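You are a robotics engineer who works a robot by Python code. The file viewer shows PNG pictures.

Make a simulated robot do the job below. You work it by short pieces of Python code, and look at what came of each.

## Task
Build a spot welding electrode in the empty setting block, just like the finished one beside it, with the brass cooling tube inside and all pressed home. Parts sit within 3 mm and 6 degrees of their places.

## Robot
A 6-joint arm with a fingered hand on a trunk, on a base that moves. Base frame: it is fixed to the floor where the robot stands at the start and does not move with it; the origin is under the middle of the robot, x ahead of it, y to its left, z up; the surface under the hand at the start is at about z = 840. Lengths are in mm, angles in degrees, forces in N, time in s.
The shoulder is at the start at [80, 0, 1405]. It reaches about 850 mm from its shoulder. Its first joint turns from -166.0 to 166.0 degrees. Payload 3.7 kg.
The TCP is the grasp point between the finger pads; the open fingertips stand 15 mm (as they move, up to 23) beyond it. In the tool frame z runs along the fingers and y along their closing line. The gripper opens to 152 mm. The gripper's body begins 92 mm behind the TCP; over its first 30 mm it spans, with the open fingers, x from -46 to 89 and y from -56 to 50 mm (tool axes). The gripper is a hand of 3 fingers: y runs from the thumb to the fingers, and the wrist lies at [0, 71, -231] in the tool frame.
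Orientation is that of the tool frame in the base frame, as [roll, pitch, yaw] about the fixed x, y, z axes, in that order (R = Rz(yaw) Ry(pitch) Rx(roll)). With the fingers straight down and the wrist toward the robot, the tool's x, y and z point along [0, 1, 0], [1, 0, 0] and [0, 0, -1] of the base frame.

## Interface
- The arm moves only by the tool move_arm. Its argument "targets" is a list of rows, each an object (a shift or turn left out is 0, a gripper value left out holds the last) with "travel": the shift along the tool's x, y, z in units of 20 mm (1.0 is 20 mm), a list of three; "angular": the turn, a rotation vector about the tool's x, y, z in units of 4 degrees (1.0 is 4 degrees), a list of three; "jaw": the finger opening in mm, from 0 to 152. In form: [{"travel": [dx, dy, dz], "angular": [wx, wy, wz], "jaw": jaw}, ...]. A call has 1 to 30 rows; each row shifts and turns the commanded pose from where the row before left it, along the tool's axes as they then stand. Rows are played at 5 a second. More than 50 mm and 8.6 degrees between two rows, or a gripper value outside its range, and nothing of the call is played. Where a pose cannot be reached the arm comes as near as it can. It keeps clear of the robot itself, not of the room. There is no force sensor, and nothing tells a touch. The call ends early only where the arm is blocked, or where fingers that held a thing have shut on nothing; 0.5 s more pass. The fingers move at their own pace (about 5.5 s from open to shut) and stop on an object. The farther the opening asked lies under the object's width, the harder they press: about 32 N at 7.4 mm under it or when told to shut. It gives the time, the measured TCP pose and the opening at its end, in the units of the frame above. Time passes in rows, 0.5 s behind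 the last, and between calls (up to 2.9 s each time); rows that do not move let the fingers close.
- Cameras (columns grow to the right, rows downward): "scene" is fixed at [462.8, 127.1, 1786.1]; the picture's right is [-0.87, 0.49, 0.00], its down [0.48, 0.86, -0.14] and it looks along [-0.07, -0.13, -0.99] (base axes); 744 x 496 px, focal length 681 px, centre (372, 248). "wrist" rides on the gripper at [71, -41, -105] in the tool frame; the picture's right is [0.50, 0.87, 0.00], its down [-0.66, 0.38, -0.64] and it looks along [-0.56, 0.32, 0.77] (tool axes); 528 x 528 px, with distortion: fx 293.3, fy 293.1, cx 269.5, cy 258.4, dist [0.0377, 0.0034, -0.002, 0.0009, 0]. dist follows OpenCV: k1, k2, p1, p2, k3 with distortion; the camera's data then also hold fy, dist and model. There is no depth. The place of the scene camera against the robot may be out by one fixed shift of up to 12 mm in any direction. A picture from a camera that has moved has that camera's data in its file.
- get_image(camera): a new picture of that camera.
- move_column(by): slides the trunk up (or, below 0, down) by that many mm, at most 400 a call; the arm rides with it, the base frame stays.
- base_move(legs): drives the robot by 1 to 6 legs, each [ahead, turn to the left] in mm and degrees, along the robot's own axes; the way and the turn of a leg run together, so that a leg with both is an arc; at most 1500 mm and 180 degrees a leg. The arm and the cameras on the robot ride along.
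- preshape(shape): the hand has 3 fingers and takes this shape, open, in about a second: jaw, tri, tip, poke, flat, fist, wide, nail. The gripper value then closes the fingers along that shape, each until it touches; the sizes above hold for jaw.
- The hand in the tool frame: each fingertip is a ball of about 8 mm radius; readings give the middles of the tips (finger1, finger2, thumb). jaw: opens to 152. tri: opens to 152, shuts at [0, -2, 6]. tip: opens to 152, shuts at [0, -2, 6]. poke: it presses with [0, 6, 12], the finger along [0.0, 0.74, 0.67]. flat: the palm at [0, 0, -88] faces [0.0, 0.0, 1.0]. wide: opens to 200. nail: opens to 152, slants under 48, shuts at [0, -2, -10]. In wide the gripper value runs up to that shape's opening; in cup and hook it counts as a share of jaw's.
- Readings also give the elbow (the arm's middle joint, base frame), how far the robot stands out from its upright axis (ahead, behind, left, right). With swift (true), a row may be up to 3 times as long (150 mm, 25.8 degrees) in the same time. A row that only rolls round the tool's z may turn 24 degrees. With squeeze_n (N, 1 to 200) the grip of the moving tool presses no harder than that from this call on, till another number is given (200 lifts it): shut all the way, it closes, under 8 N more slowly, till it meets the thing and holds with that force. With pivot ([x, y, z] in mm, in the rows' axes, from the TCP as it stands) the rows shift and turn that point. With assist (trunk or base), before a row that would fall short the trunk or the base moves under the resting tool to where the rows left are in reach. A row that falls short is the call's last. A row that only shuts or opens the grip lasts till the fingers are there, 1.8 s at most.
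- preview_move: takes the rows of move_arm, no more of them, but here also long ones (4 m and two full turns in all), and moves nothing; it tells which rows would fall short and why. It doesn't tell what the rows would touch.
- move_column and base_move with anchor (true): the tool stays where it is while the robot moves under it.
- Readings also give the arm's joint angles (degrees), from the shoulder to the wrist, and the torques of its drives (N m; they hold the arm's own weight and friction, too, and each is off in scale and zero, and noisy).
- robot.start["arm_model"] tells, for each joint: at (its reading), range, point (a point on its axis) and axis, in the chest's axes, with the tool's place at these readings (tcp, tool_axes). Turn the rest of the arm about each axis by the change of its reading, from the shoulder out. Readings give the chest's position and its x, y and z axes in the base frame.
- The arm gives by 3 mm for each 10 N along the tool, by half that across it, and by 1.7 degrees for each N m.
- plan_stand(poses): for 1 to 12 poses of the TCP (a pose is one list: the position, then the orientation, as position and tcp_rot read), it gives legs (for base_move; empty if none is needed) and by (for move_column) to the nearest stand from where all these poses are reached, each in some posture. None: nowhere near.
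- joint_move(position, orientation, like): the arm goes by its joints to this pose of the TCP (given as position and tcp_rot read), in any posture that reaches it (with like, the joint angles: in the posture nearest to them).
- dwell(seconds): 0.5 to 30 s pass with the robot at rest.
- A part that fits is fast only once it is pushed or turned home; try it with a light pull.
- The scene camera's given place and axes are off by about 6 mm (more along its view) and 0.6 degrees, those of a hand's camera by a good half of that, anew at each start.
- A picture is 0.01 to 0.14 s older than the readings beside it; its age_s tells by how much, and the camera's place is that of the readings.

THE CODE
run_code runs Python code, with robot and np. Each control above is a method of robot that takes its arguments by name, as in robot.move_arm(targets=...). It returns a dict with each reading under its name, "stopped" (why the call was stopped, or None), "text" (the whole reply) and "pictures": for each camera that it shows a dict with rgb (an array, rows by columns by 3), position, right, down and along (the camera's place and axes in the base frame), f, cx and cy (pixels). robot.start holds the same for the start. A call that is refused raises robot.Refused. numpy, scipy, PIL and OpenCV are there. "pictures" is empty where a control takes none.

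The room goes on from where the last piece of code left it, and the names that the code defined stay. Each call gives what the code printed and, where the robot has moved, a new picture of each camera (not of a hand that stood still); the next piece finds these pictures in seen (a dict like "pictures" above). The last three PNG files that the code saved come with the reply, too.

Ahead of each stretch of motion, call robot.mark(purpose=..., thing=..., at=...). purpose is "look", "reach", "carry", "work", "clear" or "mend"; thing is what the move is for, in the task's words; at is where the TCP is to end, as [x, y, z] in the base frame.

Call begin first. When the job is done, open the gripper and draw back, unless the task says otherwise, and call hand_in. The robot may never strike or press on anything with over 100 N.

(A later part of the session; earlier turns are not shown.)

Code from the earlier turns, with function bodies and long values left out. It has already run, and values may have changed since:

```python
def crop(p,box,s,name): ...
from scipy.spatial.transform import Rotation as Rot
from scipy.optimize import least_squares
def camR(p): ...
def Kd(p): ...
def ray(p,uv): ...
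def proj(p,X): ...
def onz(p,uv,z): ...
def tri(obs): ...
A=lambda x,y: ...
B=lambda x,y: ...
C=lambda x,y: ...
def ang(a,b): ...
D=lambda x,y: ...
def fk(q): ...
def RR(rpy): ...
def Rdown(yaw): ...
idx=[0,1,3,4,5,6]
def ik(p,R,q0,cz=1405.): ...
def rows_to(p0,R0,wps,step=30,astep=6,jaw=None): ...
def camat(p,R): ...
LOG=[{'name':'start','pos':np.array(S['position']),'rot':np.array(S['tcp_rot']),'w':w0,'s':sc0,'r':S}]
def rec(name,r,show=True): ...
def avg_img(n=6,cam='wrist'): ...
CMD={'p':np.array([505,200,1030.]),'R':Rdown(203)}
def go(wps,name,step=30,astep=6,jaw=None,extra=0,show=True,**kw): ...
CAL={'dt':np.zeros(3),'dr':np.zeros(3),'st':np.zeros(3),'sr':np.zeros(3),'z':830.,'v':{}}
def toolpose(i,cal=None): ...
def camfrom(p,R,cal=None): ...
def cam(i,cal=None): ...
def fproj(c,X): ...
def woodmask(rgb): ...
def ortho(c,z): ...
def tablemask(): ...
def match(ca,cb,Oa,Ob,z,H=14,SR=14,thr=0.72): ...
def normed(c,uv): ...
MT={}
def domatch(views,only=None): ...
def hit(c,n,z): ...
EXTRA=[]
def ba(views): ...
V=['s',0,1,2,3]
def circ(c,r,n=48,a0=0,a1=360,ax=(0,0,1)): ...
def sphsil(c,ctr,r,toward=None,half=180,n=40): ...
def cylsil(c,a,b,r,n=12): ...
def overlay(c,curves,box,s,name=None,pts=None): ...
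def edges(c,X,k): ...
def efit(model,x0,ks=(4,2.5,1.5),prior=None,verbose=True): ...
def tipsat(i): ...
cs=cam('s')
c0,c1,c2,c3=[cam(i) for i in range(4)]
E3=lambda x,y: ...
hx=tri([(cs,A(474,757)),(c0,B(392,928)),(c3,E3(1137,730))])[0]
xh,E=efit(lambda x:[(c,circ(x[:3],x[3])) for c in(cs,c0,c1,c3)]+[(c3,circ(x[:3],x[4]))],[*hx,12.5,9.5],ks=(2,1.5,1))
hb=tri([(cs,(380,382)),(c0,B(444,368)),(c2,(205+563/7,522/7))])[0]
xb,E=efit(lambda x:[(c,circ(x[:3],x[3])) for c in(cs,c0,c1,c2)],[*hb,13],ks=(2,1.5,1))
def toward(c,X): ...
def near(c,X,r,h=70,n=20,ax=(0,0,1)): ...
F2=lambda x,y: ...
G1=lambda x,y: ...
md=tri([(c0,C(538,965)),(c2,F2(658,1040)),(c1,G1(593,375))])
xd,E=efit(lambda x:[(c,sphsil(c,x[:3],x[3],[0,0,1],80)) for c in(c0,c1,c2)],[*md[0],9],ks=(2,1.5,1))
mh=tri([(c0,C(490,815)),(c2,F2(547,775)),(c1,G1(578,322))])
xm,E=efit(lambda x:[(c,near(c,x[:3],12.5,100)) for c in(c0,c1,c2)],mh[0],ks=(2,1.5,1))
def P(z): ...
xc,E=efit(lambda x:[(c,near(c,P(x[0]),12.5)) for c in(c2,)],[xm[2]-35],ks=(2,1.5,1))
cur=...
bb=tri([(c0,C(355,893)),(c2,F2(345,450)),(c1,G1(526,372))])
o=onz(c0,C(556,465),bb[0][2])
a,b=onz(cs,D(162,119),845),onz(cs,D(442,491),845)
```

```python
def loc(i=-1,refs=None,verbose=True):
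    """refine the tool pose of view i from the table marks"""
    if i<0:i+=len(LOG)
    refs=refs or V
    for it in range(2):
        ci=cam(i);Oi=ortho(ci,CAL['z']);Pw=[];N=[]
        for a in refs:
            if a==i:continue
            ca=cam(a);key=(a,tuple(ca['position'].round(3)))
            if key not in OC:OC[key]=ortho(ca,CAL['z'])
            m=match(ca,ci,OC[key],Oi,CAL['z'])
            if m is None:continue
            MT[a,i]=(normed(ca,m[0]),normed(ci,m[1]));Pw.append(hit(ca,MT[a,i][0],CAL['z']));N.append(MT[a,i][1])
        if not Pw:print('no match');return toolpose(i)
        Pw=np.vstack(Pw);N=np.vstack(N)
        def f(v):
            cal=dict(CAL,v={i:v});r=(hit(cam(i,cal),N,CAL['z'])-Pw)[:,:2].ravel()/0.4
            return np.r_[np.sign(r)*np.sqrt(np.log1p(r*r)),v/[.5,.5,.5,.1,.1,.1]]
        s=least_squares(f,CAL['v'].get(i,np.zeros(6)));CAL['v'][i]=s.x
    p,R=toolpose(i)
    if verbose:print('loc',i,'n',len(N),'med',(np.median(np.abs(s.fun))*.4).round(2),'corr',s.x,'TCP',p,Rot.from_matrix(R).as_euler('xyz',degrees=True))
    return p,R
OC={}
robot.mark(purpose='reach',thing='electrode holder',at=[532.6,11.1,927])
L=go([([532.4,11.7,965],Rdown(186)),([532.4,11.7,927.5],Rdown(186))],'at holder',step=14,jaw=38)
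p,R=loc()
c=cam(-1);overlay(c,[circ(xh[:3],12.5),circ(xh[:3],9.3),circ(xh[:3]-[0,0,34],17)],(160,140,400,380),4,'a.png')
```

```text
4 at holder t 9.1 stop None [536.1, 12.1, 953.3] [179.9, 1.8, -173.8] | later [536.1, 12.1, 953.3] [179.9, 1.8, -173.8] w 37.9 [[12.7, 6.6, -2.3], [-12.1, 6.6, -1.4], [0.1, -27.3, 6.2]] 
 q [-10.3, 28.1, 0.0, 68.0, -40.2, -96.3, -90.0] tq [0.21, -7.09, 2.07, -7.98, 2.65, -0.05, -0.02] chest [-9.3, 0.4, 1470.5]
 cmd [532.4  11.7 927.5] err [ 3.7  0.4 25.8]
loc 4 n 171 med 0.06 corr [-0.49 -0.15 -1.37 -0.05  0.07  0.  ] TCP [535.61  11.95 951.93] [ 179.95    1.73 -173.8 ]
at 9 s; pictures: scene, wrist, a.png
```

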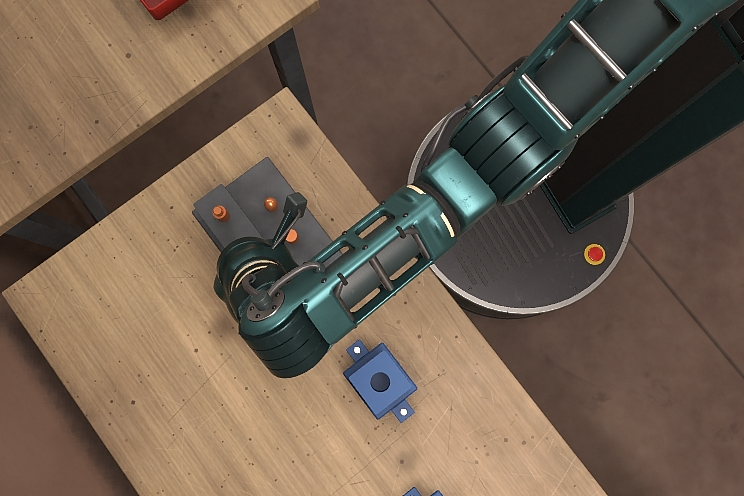

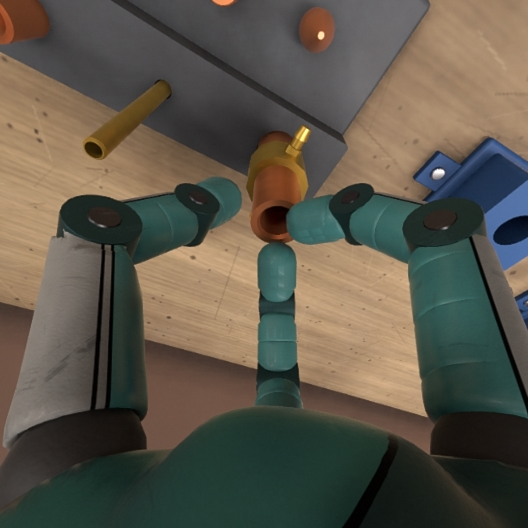

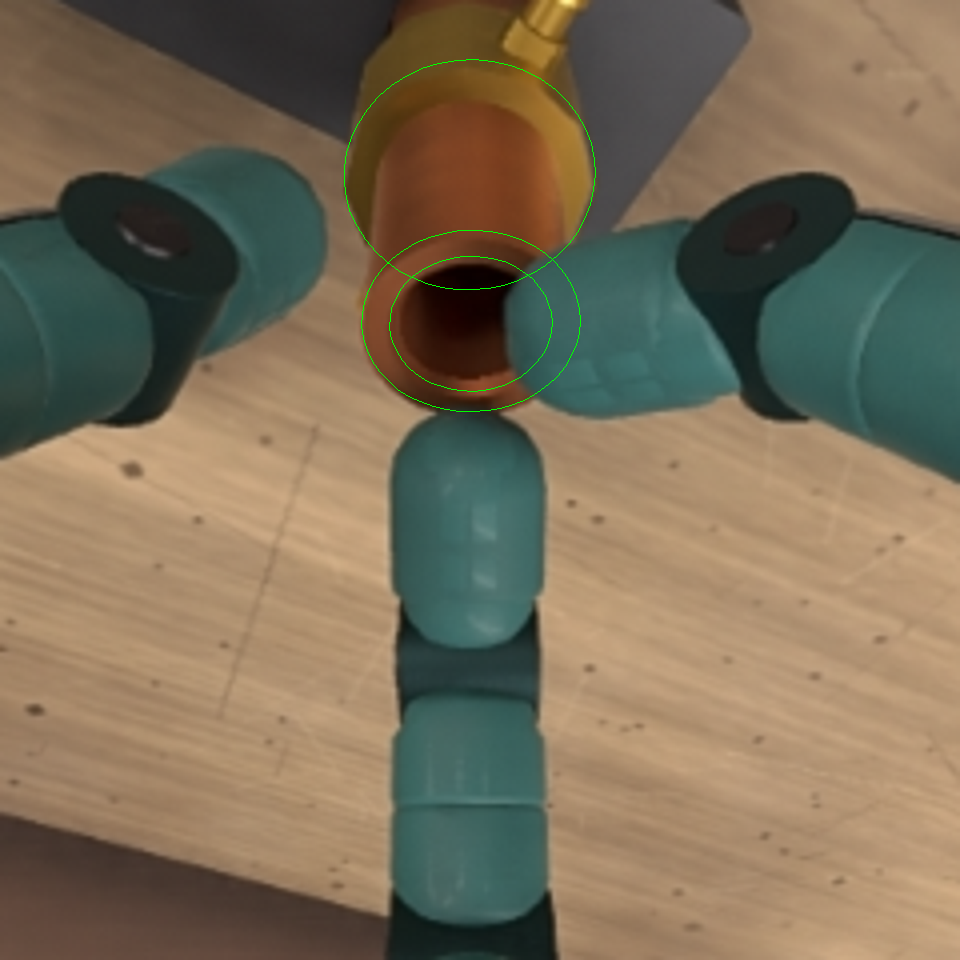

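```python
print(LOG[4]['r']['text'])
def jac(q):
    p,R,_=fk(q);J=[]
    for i in idx:
        qq=np.array(q,float);qq[i]+=0.01;p2,R2,_=fk(qq)
        J.append(np.r_[(p2-p)/1000,Rot.from_matrix(R2@R.T).as_rotvec()]/np.radians(0.01))
    return np.array(J)
def wrench(i,j):
    J=jac(LOG[i]['r']['joint angles']);dt=(np.array(LOG[i]['r']['joint torques'])-LOG[j]['r']['joint torques'])[idx]
    return -np.linalg.solve(J,dt),-np.linalg.lstsq(J[:,:3],dt,rcond=None)[0]
print(wrench(4,3));print(jac(LOG[4]['r']['joint angles']))
print(tipsat(4)-xh[:3])
c=cam(4);overlay(c,[circ(xh[:3],12.5)]+[sphsil(c,t,8) for t in tipsat(4)],(40,100,510,420),3.5,'a.png')
```

```text
t: 9.1
position: [536.1, 12.1, 953.3]
tcp_rot: [179.9, 1.8, -173.8]
gripper_width: 37.9
shape: jaw
fingertips: [[12.7, 6.6, -2.3], [-12.1, 6.6, -1.4], [0.1, -27.3, 6.2]]
joint angles: [-10.3, 28.1, 0.0, 68.0, -40.2, -96.3, -90.0]
joint torques: [0.21, -7.09, 2.07, -7.98, 2.65, -0.05, -0.02]
elbow: [268.0, 33.9, 1185.2]
joints allow a turn about the tool's z of: [80.0, -80.0]
trunk travel left (down, up): [-830.0, 10.0]
robot x, y, heading: [0.3, 0.4, -0.0]
stands out: [593.0, 268.0, 304.0, 304.0]
chest position: [-9.3, 0.4, 1470.5]
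chest axes: [[1.0, 0.0, 0.0065], [0.0, 1.0, 0.0002], [-0.0065, -0.0002, 1.0]]
(array([-3.55,  1.01, 44.4 , -0.36, -0.21,  0.24]), array([-2.98,  1.12, 44.24]))
[[ 0.01 -0.46 -0.   -0.    0.   -1.  ]
 [ 0.51  0.09  0.46  0.18 -0.98 -0.  ]
 [ 0.23  0.04  0.26  0.18 -0.98 -0.  ]
 [-0.03  0.23 -0.07  0.98  0.18  0.11]
 [ 0.22  0.02  0.    0.07 -0.76  0.64]
 [ 0.09  0.01  0.    0.09 -0.64 -0.77]]
[[-10.42   6.07   8.68]
 [ 14.25   8.75   8.52]
 [  6.02 -26.24   0.53]]
at 9 s; pictures: a.png
```

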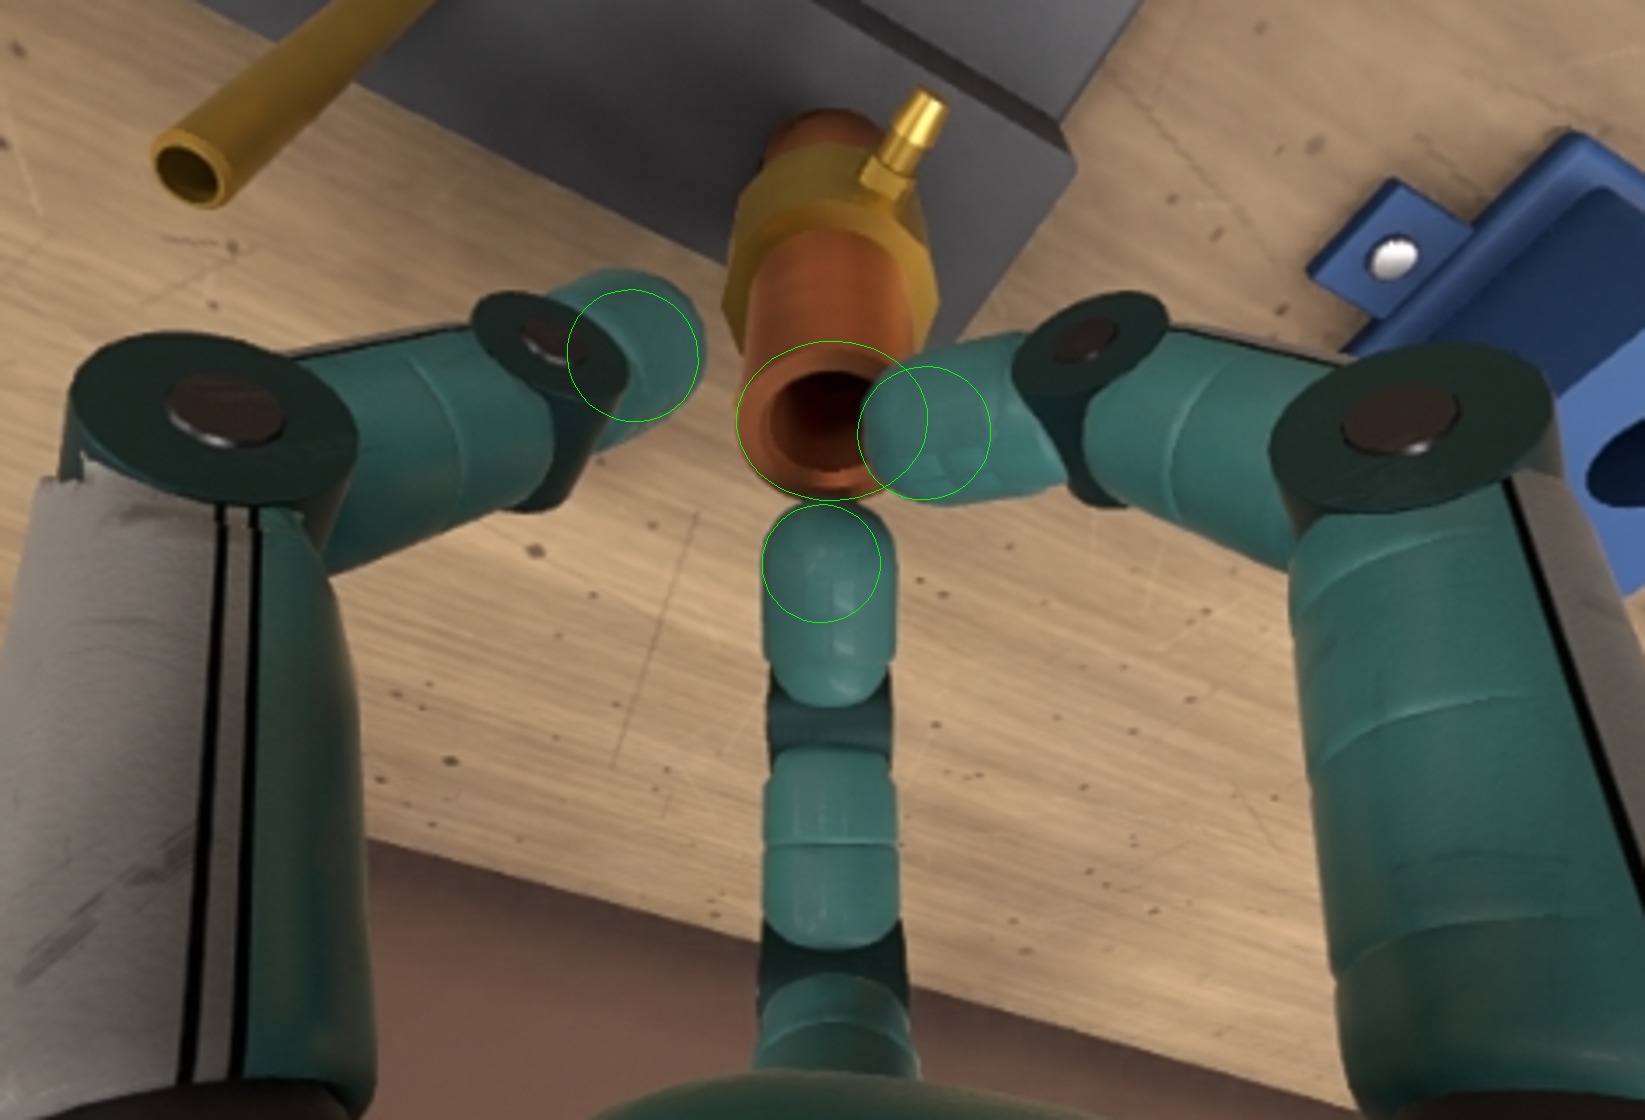

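```python
robot.mark(purpose='mend',thing='electrode holder',at=[532.4,11.7,964])
L=go([([532.4,11.7,964],Rdown(186))],'off rim',step=13,jaw=38)
p,R=loc();print(tipsat(len(LOG)-1)-xh[:3])
c=cam(-1);overlay(c,[circ(xh[:3],12.5)]+[sphsil(c,t,8) for t in tipsat(len(LOG)-1)],(40,100,510,420),3,'a.png')
```

```text
5 off rim t 10.7 stop None [532.6, 10.4, 964.2] [-180.0, 0.2, -173.7] | later [532.6, 10.4, 964.2] [-180.0, 0.2, -173.7] w 37.7 [[23.6, 14.5, 6.8], [-23.3, 12.9, 5.9], [0.1, -27.3, 6.2]] 
 q [-10.4, 27.3, 0.0, 73.0, -40.7, -100.4, -93.4] tq [0.32, 12.06, 2.47, 3.12, -0.37, -0.34, -0.31] chest [-0.4, -0.3, 1470.3]
 cmd [532.4  11.7 964. ] err [ 0.2 -1.3  0.2]
loc 5 n 190 med 0.06 corr [-0.73  0.76 -0.37  0.05  0.02 -0.08] TCP [531.87  11.16 963.83] [ 179.95    0.19 -173.78]
[[-25.76  11.97  11.79]
 [ 21.03  15.46  12.84]
 [  2.12 -27.04  12.43]]
at 11 s; pictures: scene, wrist, a.png
```

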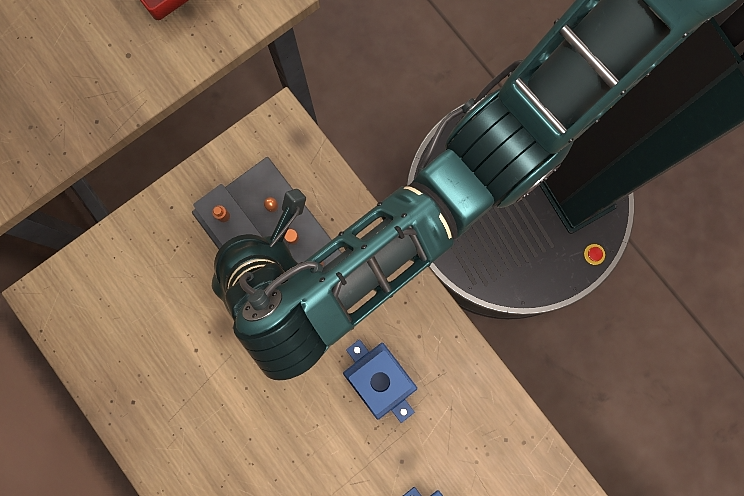

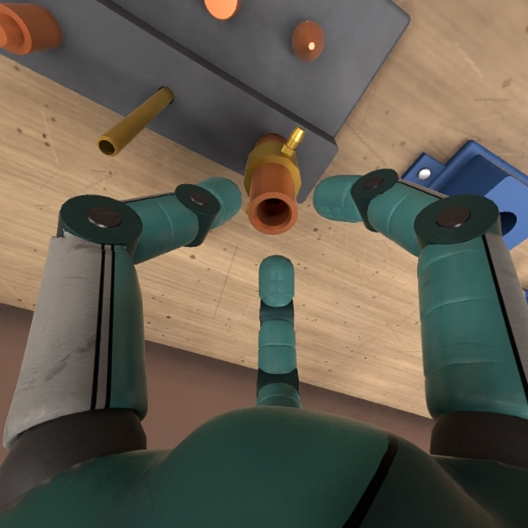

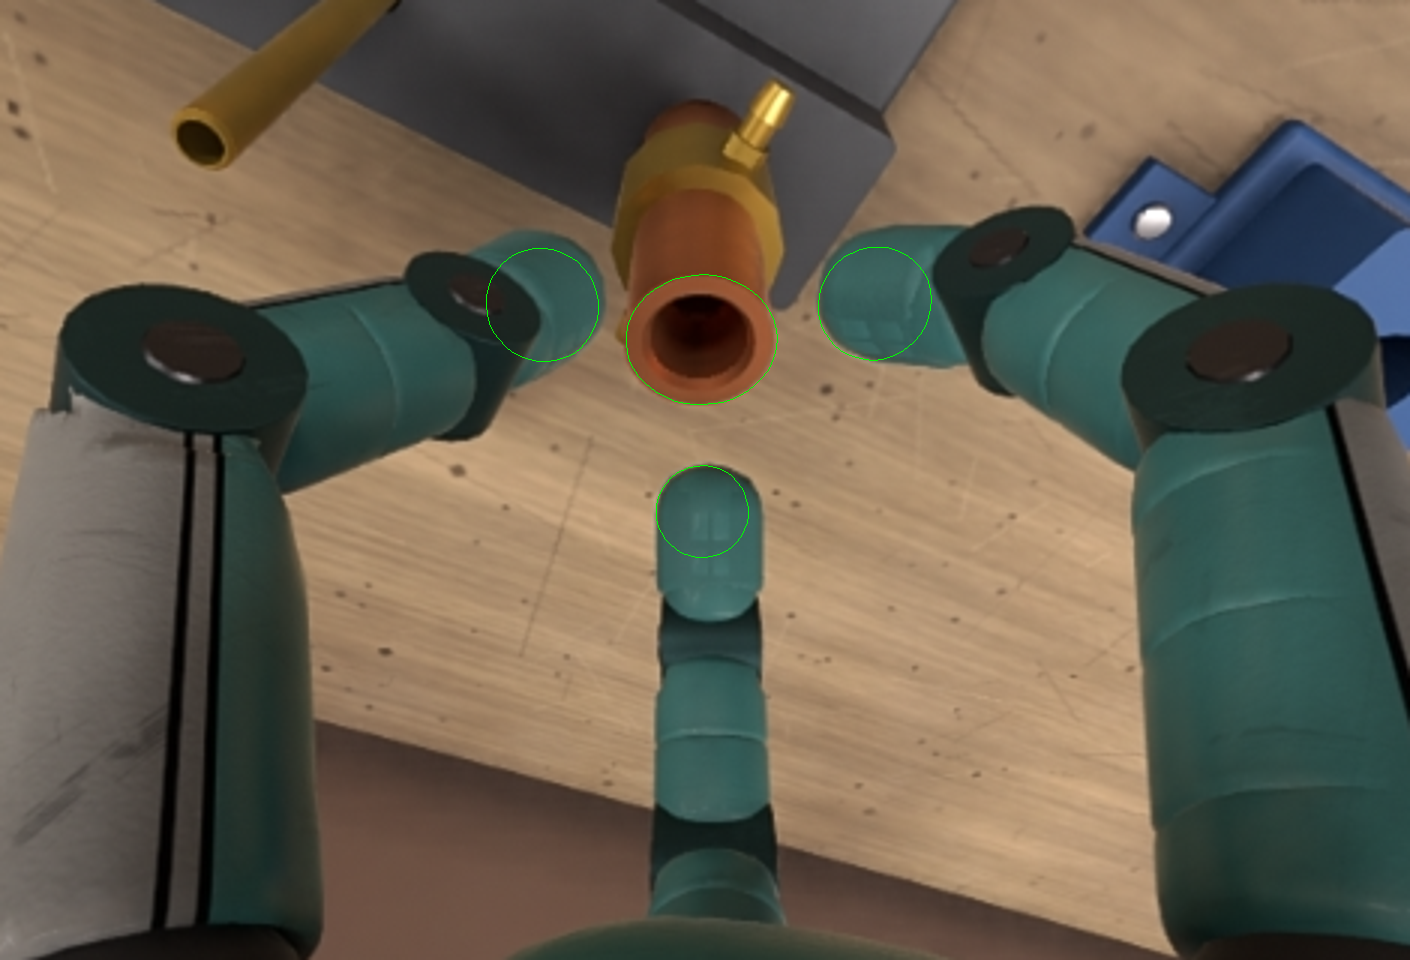

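```python
robot.mark(purpose='reach',thing='electrode holder',at=[532.6,11.1,927])
L=go([([532.7,11.8,947],Rdown(186))],'past rim',step=8)
if abs(L['pos'][2]-947)<2.5:
    L=go([([532.7,11.8,927.5],Rdown(186))],'at holder',step=10)
p,R=loc();print(tipsat(len(LOG)-1)-xh[:3])
```

```text
6 past rim t 12.0 stop None [533.9, 11.8, 946.9] [-180.0, 0.1, -173.8] | later [533.9, 11.8, 946.9] [-180.0, 0.1, -173.8] w 37.7 [[23.6, 14.5, 6.8], [-23.3, 12.9, 5.9], [0.1, -27.3, 6.2]] 
 q [-10.3, 27.3, 0.0, 69.1, -40.3, -97.5, -90.9] tq [0.19, 11.7, 2.51, 2.62, -0.45, -0.32, -0.31] chest [-0.2, -0.4, 1470.3]
 cmd [532.7  11.8 947. ] err [ 1.2 -0.  -0.1]
7 at holder t 12.9 stop None [532.5, 12.7, 927.4] [180.0, 0.0, -174.2] | later [532.5, 12.7, 927.4] [180.0, 0.0, -174.2] w 37.7 [[23.6, 14.5, 6.8], [-23.3, 12.9, 5.9], [0.1, -27.3, 6.2]] 
 q [-10.5, 27.7, 0.0, 64.4, -40.0, -94.5, -87.6] tq [-0.46, 12.1, 2.3, 2.73, -0.5, -0.52, -0.25] chest [0.1, -0.4, 1470.3]
 cmd [532.7  11.8 927.5] err [-0.2  0.9 -0.1]
loc 7 n 174 med 0.06 corr [-0.2  -0.46 -0.18  0.06 -0.16 -0.03] TCP [532.3   12.24 927.22] [ 179.96    0.17 -174.23]
[[-25.25  13.24 -24.82]
 [ 21.57  16.36 -23.78]
 [  2.34 -25.99 -24.18]]
at 13 s; pictures: scene, wrist
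```

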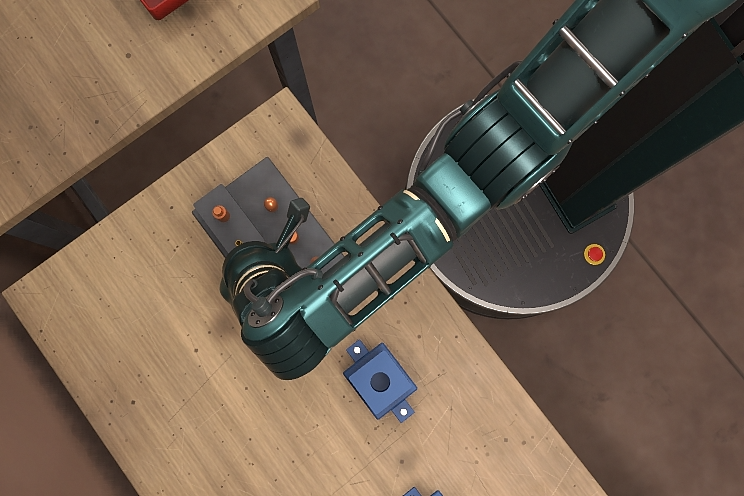

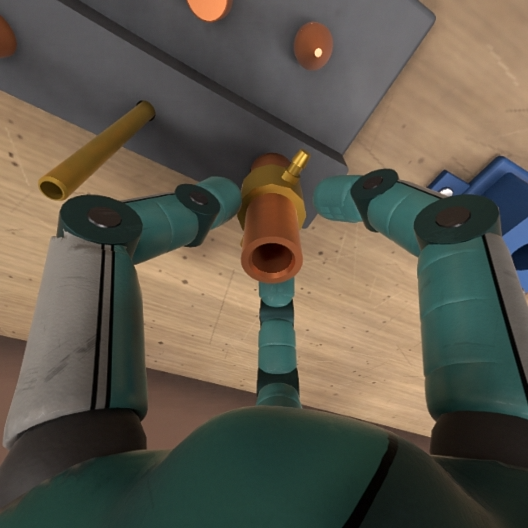

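```python
def grip(jaw,name,shift=None,**kw):
    rows=[]
    if shift is not None:
        rows,p,R=rows_to(CMD['p'],CMD['R'],[(CMD['p']+shift,CMD['R'])]);CMD['p']=p
    rows.append({'jaw':float(jaw)})
    r=robot.move_arm(targets=rows,**kw);L=rec(name,r);L['cmd']=CMD['p'].copy();L['cmdR']=CMD['R'].copy();L['w']=dict(L['w'],rgb=avg_img(3)[0])
    if r['stopped']:print(r['text'])
    return L
L=grip(0,'grip holder',shift=[0.1,-0.9,0])
p,R=loc();print(tipsat(len(LOG)-1)-xh[:3])
c=cam(-1);overlay(c,[circ(xh[:3],12.5),near(c,xh[:3]-[0,0,34],12.5),near(c,xh[:3]-[0,0,80],12.5)]+cylsil(c,xh[:3],xh[:3]-[0,0,34],12.5),(180,130,380,330),5,'a.png')
```

```text
8 grip holder t 14.5 stop None [531.6, 10.8, 926.0] [179.7, -0.1, -174.2] | later [531.6, 10.8, 926.0] [179.7, -0.1, -174.2] w 20.4 [[14.1, 8.0, 5.8], [-16.5, 9.7, 4.5], [0.4, -16.4, 4.7]] 
 q [-10.3, 27.8, 0.0, 64.0, -39.8, -94.4, -87.8] tq [0.41, 13.5, 1.94, 3.38, -0.8, -0.04, -0.07] chest [-0.3, -0.3, 1470.3]
loc 8 n 152 med 0.07 corr [-0.06  0.33  0.3  -0.12 -0.02 -0.03] TCP [531.54  11.13 926.3 ] [ 179.82   -0.09 -174.23]
[[-15.93   6.63 -24.63]
 [ 14.34  11.39 -23.37]
 [  0.15 -16.27 -23.63]]
at 15 s; pictures: scene, wrist, a.png
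```

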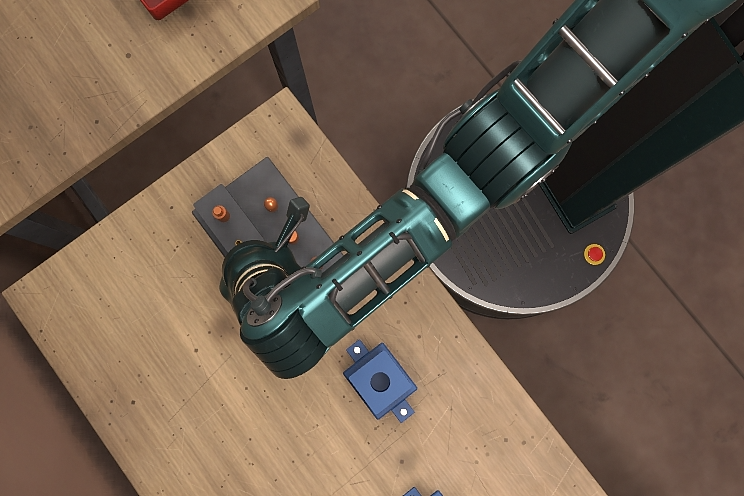

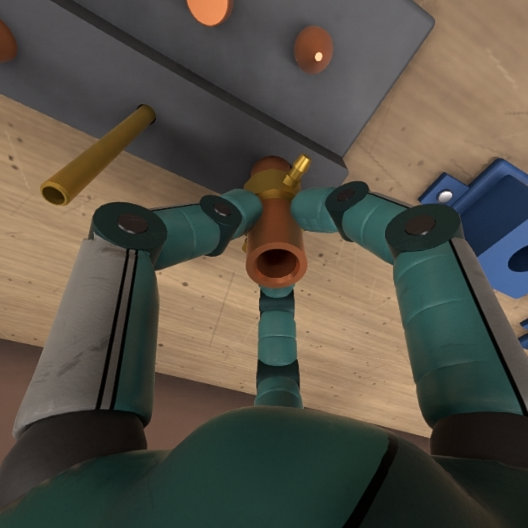

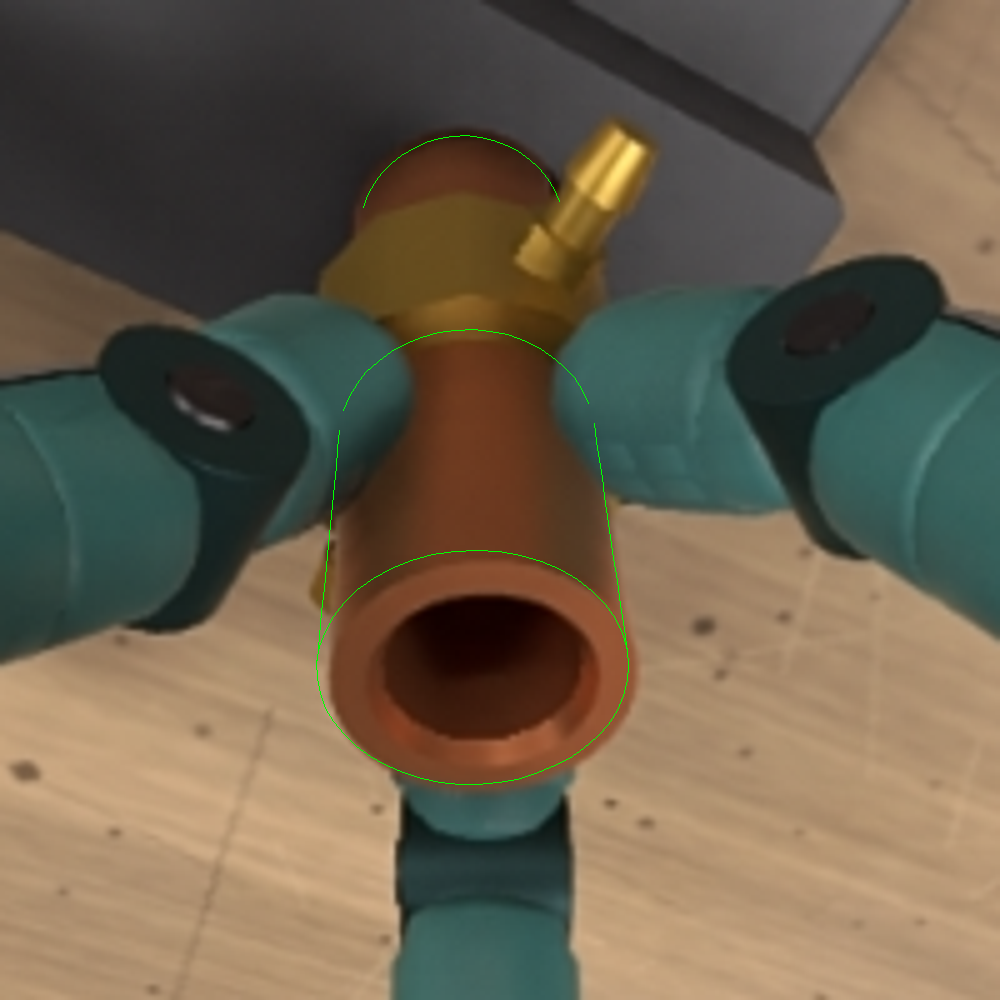

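```python
wps=[([532.6,11,962],Rdown(186),None,9),([526,30,982],Rdown(196),None,25),([478,166,988],Rdown(272),None,25),([475.2,174.8,980],Rdown(277),None,10)]
print(robot.preview_move(targets=rows_to(CMD['p'],CMD['R'],wps,astep=8)[0])['text'])
robot.mark(purpose='carry',thing='electrode holder',at=[475.2,174.8,928])
L=go(wps,'holder over block',astep=8)
p,R=loc()
c=cam(-1);top=p+[0,0,19]
overlay(c,[circ(top,12.5),near(c,top-[0,0,34],12.5),near(c,top-[0,0,102],12.5),circ(xb[:3],xb[3])],(180,130,380,330),5,'a.png')
```

```text
every row is in reach
fingertips at the last pose, as now bent (base frame): [[469.0, 160.0, 974.0], [463.0, 191.0, 975.0], [492.0, 177.0, 975.0]]
9 holder over block t 17.7 stop stopped in row 14: the held thing left the tool; the commanded pose is now the measured one [487.8, 138.7, 986.9] [-179.8, -0.3, -104.3] | later [487.8, 138.7, 986.9] [-179.8, -0.3, -104.3] w 0.1 [[5.5, 3.0, 6.7], [-9.4, 4.5, 6.9], [-0.2, -8.6, 6.6]] 
 q [-24.9, 14.2, 0.0, 98.5, -24.6, -80.5, -144.0] tq [0.32, 8.86, 2.39, 3.43, -0.26, 0.1, -0.27] chest [-0.2, -0.1, 1470.3]
 cmd [475.2 174.8 980. ] err [ 12.6 -36.1   6.9]
t: 17.7
position: [487.8, 138.7, 986.9]
tcp_rot: [-179.8, -0.3, -104.3]
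gripper_width: 0.1
shape: jaw
fingertips: [[5.5, 3.0, 6.7], [-9.4, 4.5, 6.9], [-0.2, -8.6, 6.6]]
joint angles: [-24.9, 14.2, 0.0, 98.5, -24.6, -80.5, -144.0]
joint torques: [0.32, 8.86, 2.39, 3.43, -0.26, 0.1, -0.27]
elbow: [181.8, 51.4, 1147.8]
joints allow a turn about the tool's z of: [70.0, -20.0]
trunk travel left (down, up): [-831.0, 9.0]
robot x, y, heading: [0.4, 0.4, -0.0]
stands out: [544.0, 268.0, 304.0, 304.0]
chest position: [-0.2, -0.1, 1470.3]
chest axes: [[1.0, 0.0, 0.0001], [0.0, 1.0, -0.0002], [-0.0001, 0.0002, 1.0]]
stopped in row 14: the held thing left the tool; the commanded pose is now the measured one
loc 9 n 144 med 0.05 corr [ 0.14  0.32 -1.22  0.1   0.04 -0.06] TCP [487.94 139.02 985.68] [-179.86   -0.22 -104.36]
at 18 s; pictures: scene, wrist, a.png
```

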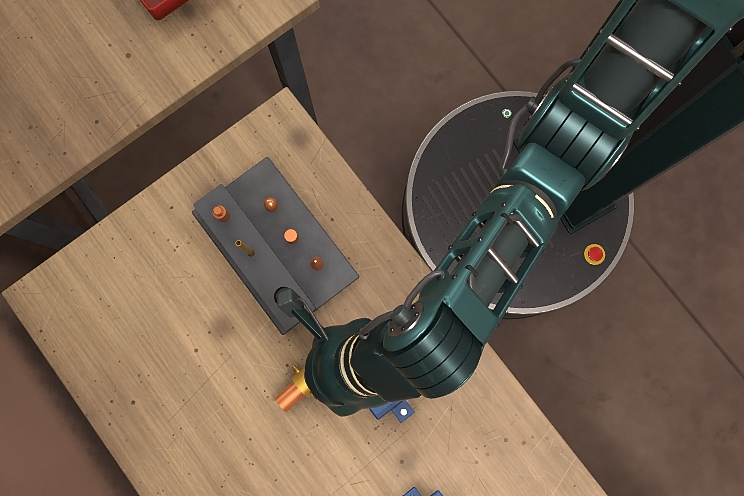

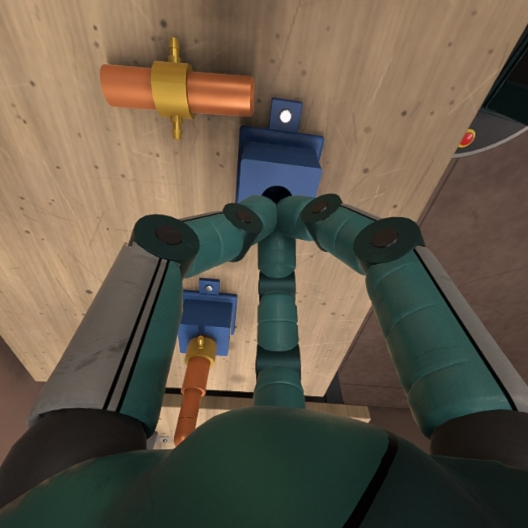

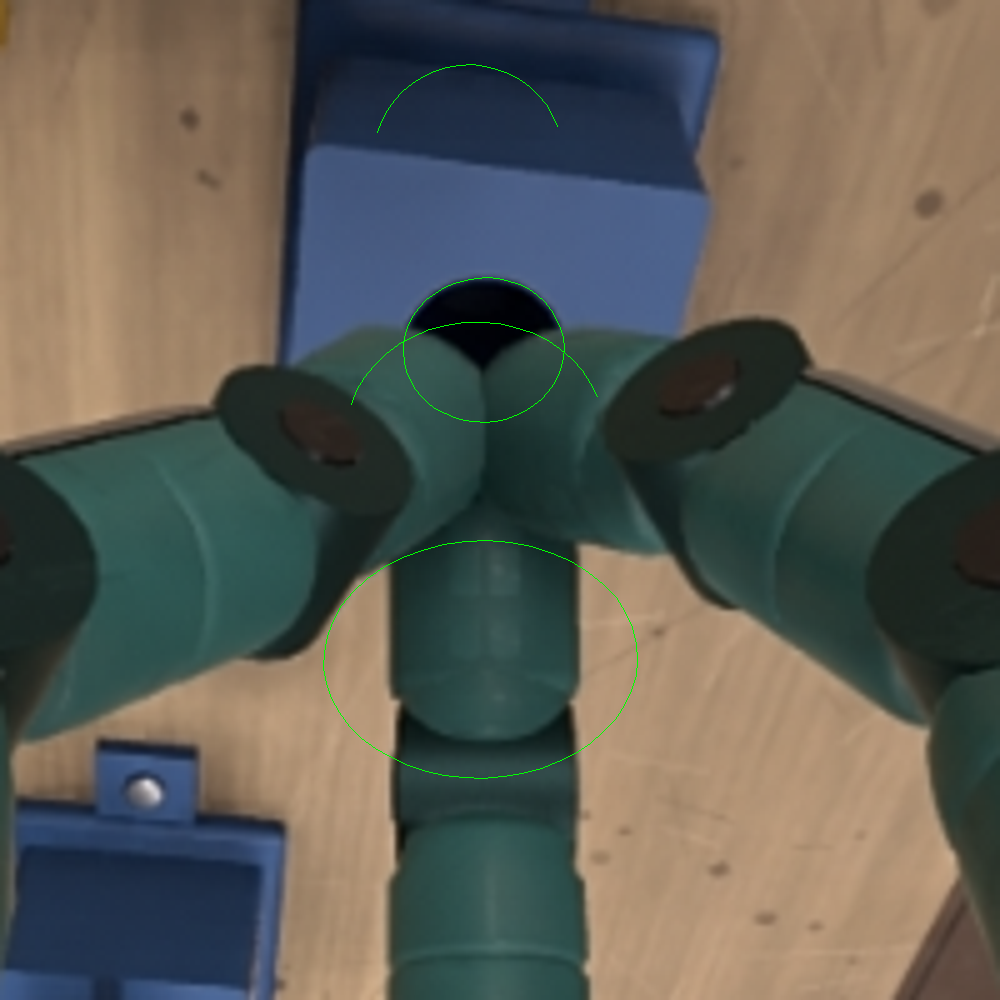

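```python
CMD['p']=LOG[9]['pos'].copy();CMD['R']=RR(LOG[9]['rot'])
ims,_=avg_img(4,'scene');cs9=dict(cam('s'),rgb=ims);c9=cam(9)
crop(c9,(85,25,275,155),7,'a.png');crop(cs9,(180,150,400,430),4.5,'b.png')
print(wrench(8,7),wrench(7,6),wrench(6,5))
crop(cam(7),(50,140,510,430),3.5,'c.png')
```

```text
(array([-2.7 ,  1.86, -0.45, -0.24, -0.11, -0.  ]), array([-2.55,  1.64, -0.35])) (array([-0.13, -1.87, -0.82,  0.44, -0.14,  0.2 ]), array([ 0.9 , -1.15, -1.62])) (array([-1.7 , -0.57,  1.96,  0.35, -0.35,  0.11]), array([-0.16, -0.09,  1.24]))
at 18 s; pictures: a.png, b.png, c.png
```

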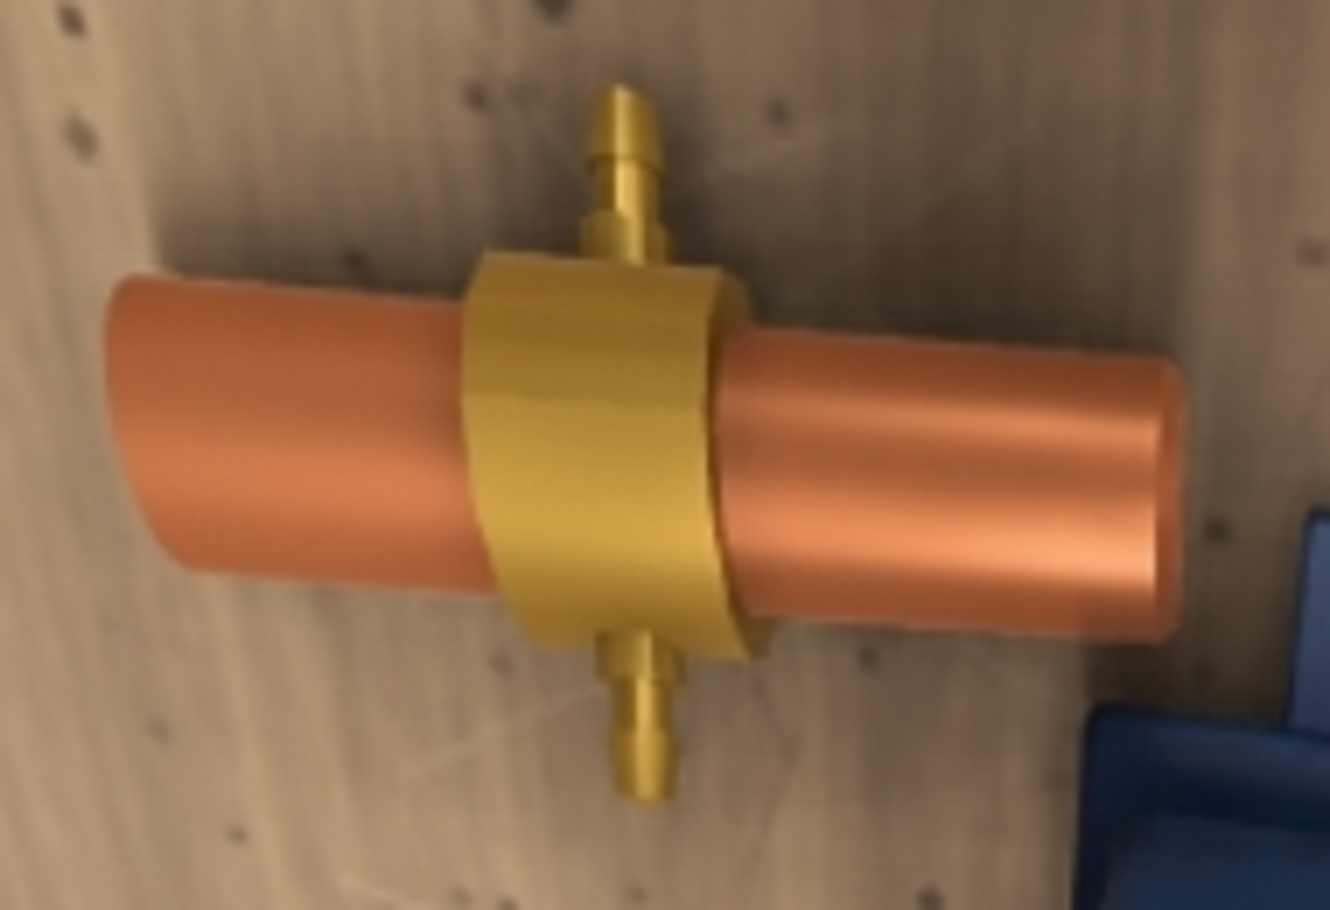

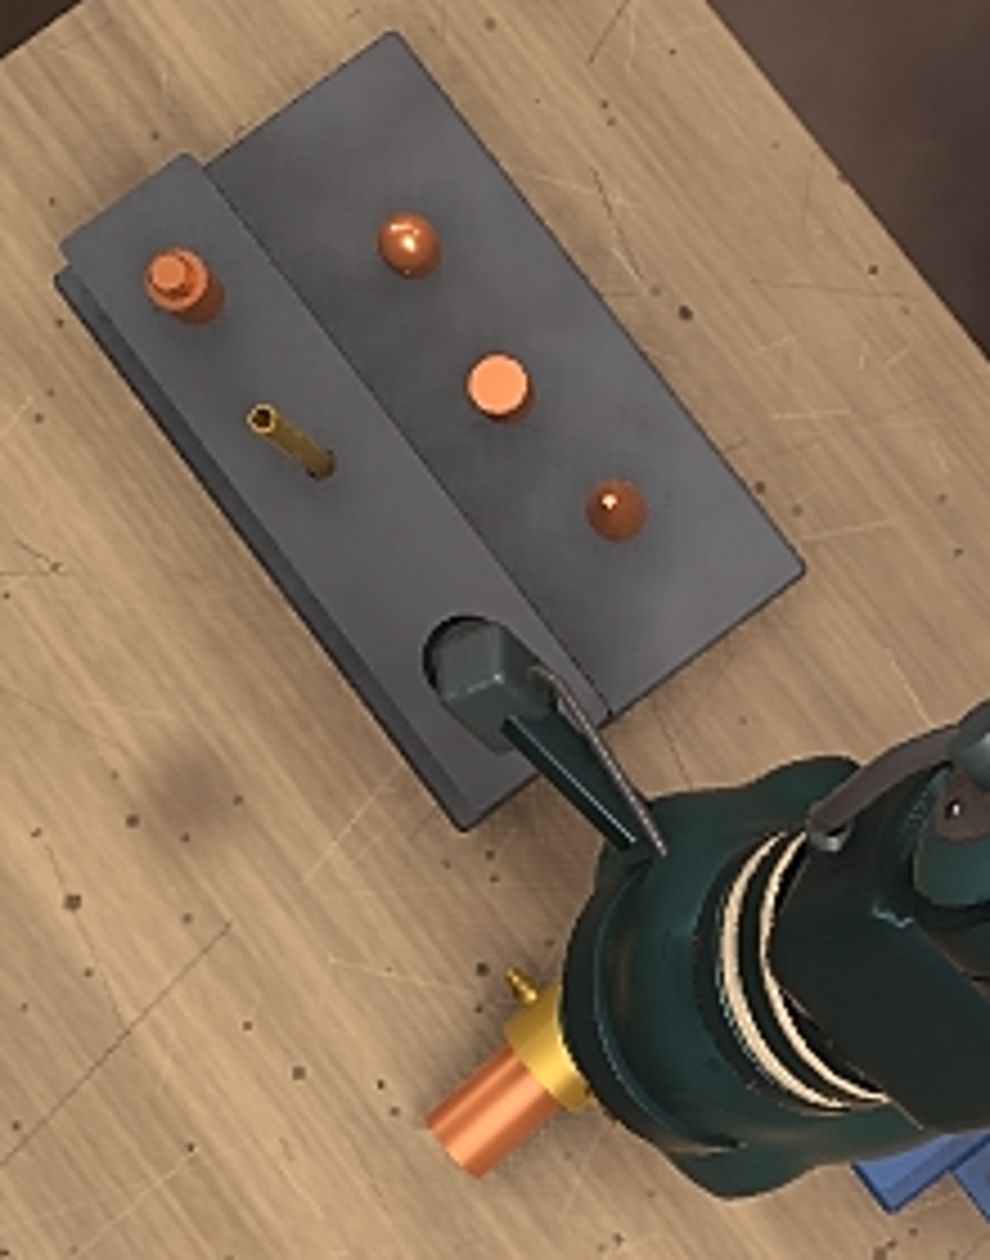

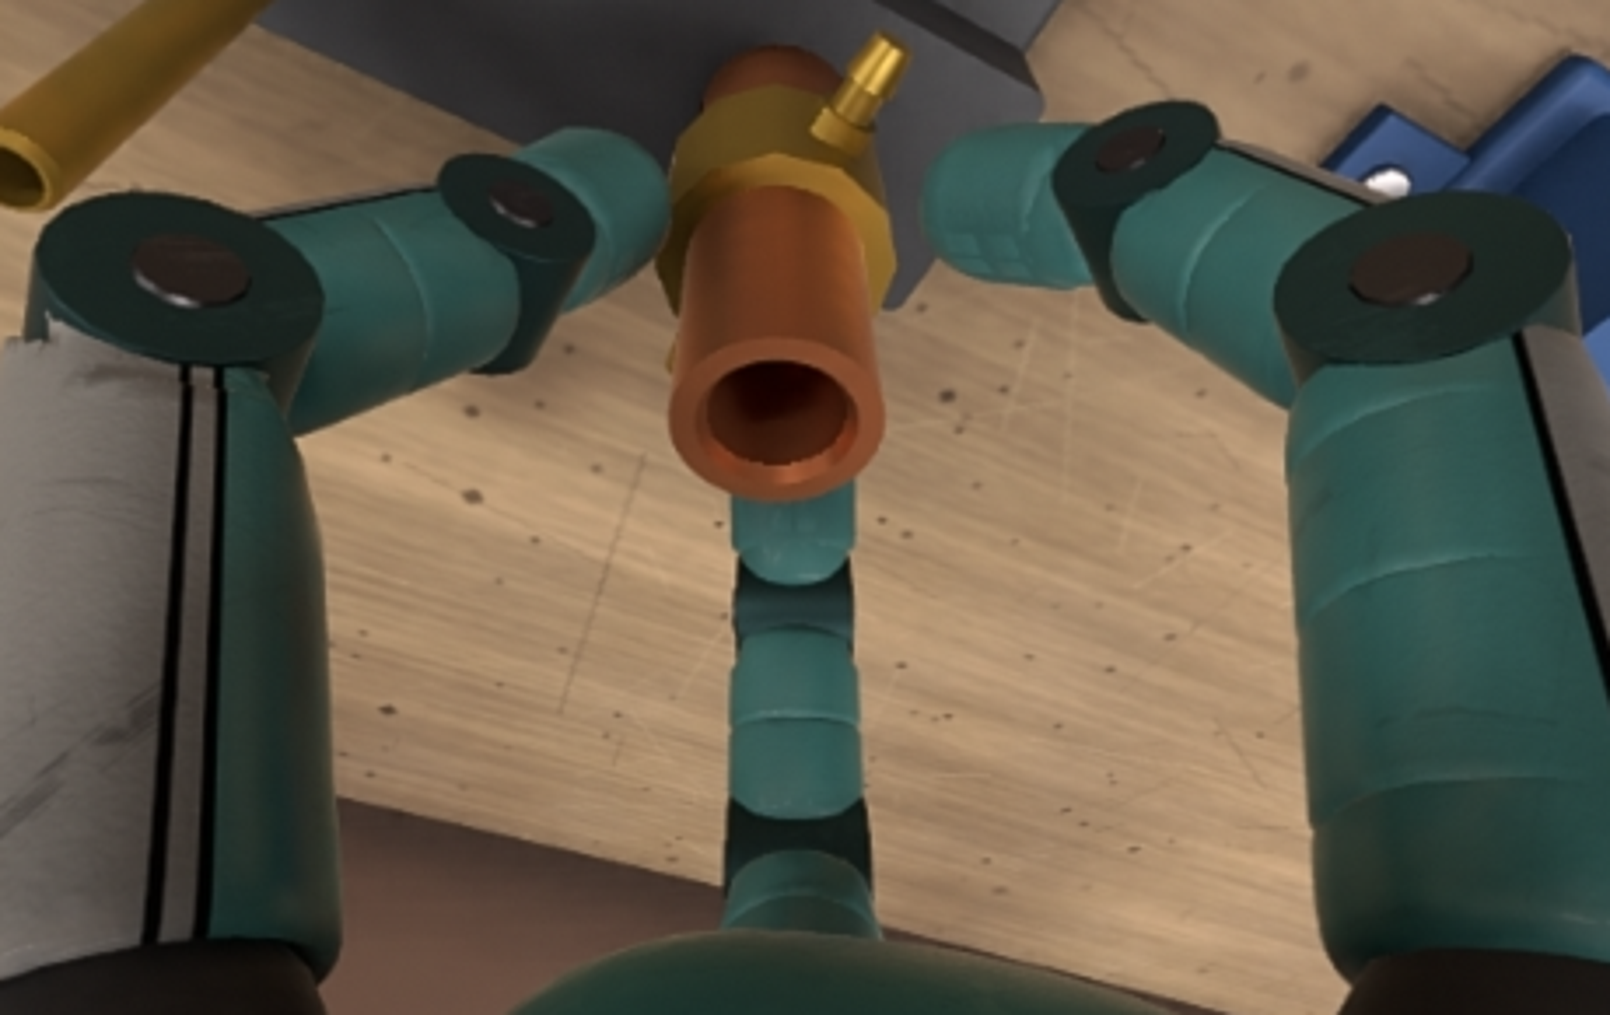

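```python
def axv(az,el):return np.array([np.cos(np.radians(el))*np.cos(np.radians(az)),np.cos(np.radians(el))*np.sin(np.radians(az)),np.sin(np.radians(el))])
def arc(c,X,r,ax,h=70,n=20,far=False):
    ax=np.array(ax,float);d=c['position']-X;d=d-ax*(d@ax);d/=np.linalg.norm(d)
    if far:d=-d
    e=np.cross(ax,d);t=np.radians(np.linspace(-h,h,n));return X+r*(np.outer(np.cos(t),d)+np.outer(np.sin(t),e))
H9=lambda x,y:(85+x/7,25+y/7);S9=lambda x,y:(180+x/4.5,150+y/4.5)
t0=onz(c9,H9(160,422),857);b0=onz(c9,H9(1160,500),854);print(t0,b0,np.linalg.norm(t0-b0),onz(cs9,S9(452,1148),857))
def lie(x):
    t=x[:3];a=axv(x[3],x[4]);P=lambda s:t-a*s
    return [(c9,X) for X in cylsil(c9,P(3),P(28),12.5)+cylsil(c9,P(62),P(x[5]-4),12.5)+[arc(c9,P(0),12.5,a),arc(c9,P(x[5]),11.3,a,50,far=True)]]+[(cs9,X) for X in cylsil(cs9,P(3),P(30),12.5)+[arc(cs9,P(0),12.5,a,50)]]
xl,E=efit(lie,[*t0,ang(b0,t0),2,102],ks=(3,2,1))
a=axv(xl[3],xl[4]);print('bottom',xl[:3]-a*xl[5],'collar',xl[:3]-a*45)
overlay(c9,[X for c,X in lie(xl) if c is c9]+[circ(xl[:3]-a*s,17,ax=a) for s in(34,56)],(85,25,275,155),7,'a.png')
print('barb',tri([(c9,H9(620,92)),(cs9,S9(515,972))]))
for z in(845,850,856,862,868):print(z,onz(c9,H9(620,92),z),onz(c9,H9(646,795),z))
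# finger geometry in tool frame
ct=camfrom(np.zeros(3),np.eye(3))
def onfinger(uv,az,off):
    e=axv(az,0);n=np.array([-e[1],e[0],0]);o,v=ray(ct,uv);n=n*np.sign(n@o);X=o+v*(off-o@n)/(v@n);return round(X@e,1),round(X[2],1)
K7=lambda x,y:(50+x/3.5,140+y/3.5)
print('w38 knuckle',onfinger(K7(192,270),-90,12.5),onfinger(K7(1412,269),30,12.5),'distal',onfinger(K7(520,205),-90,11),onfinger(K7(1130,149),30,11))
print('w62 knuckle',onfinger((69.5,212),-90,12.5),onfinger((490,210),30,12.5),'distal',onfinger((171.7,187),-90,11),onfinger((404.5,170),30,11))
print('w0 knuckle',onfinger((169,234),-90,12.5),onfinger((383,236),30,12.5),'distal',onfinger((244,216),-90,11),onfinger((319.5,207),30,11))
```

```text
[607.56 135.49 857.  ] [511.12 115.81 854.  ] 98.47553916314045 [606.84 135.89 857.  ]
fit [606.67 135.83 855.79  11.95  -0.84  99.76] sd [0.12 0.08 0.29 0.11 0.53 0.17] med px 0.13 n 132
bottom [509.08 115.18 857.25] collar [562.65 126.52 856.45]
barb (array([567.75,  99.04, 843.86]), [0.67, 0.67])
845 [568.05  98.52 845.  ] [562.23 163.12 845.  ]
850 [566.89  97.85 850.  ] [561.19 161.15 850.  ]
856 [565.49  97.06 856.  ] [559.94 158.79 856.  ]
862 [564.1   96.26 862.  ] [558.69 156.43 862.  ]
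868 [562.71  95.46 868.  ] [557.43 154.07 868.  ]
w38 knuckle (np.float64(56.0), np.float64(-45.7)) (np.float64(55.3), np.float64(-46.3)) distal (np.float64(37.1), np.float64(-17.0)) (np.float64(44.2), np.float64(-13.5))
w62 knuckle (np.float64(62.3), np.float64(-48.5)) (np.float64(61.6), np.float64(-48.7)) distal (np.float64(46.3), np.float64(-17.6)) (np.float64(54.1), np.float64(-15.1))
w0 knuckle (np.float64(41.1), np.float64(-42.3)) (np.float64(39.5), np.float64(-42.9)) distal (np.float64(20.0), np.float64(-14.5)) (np.float64(24.7), np.float64(-12.5))
at 18 s; pictures: a.png
```

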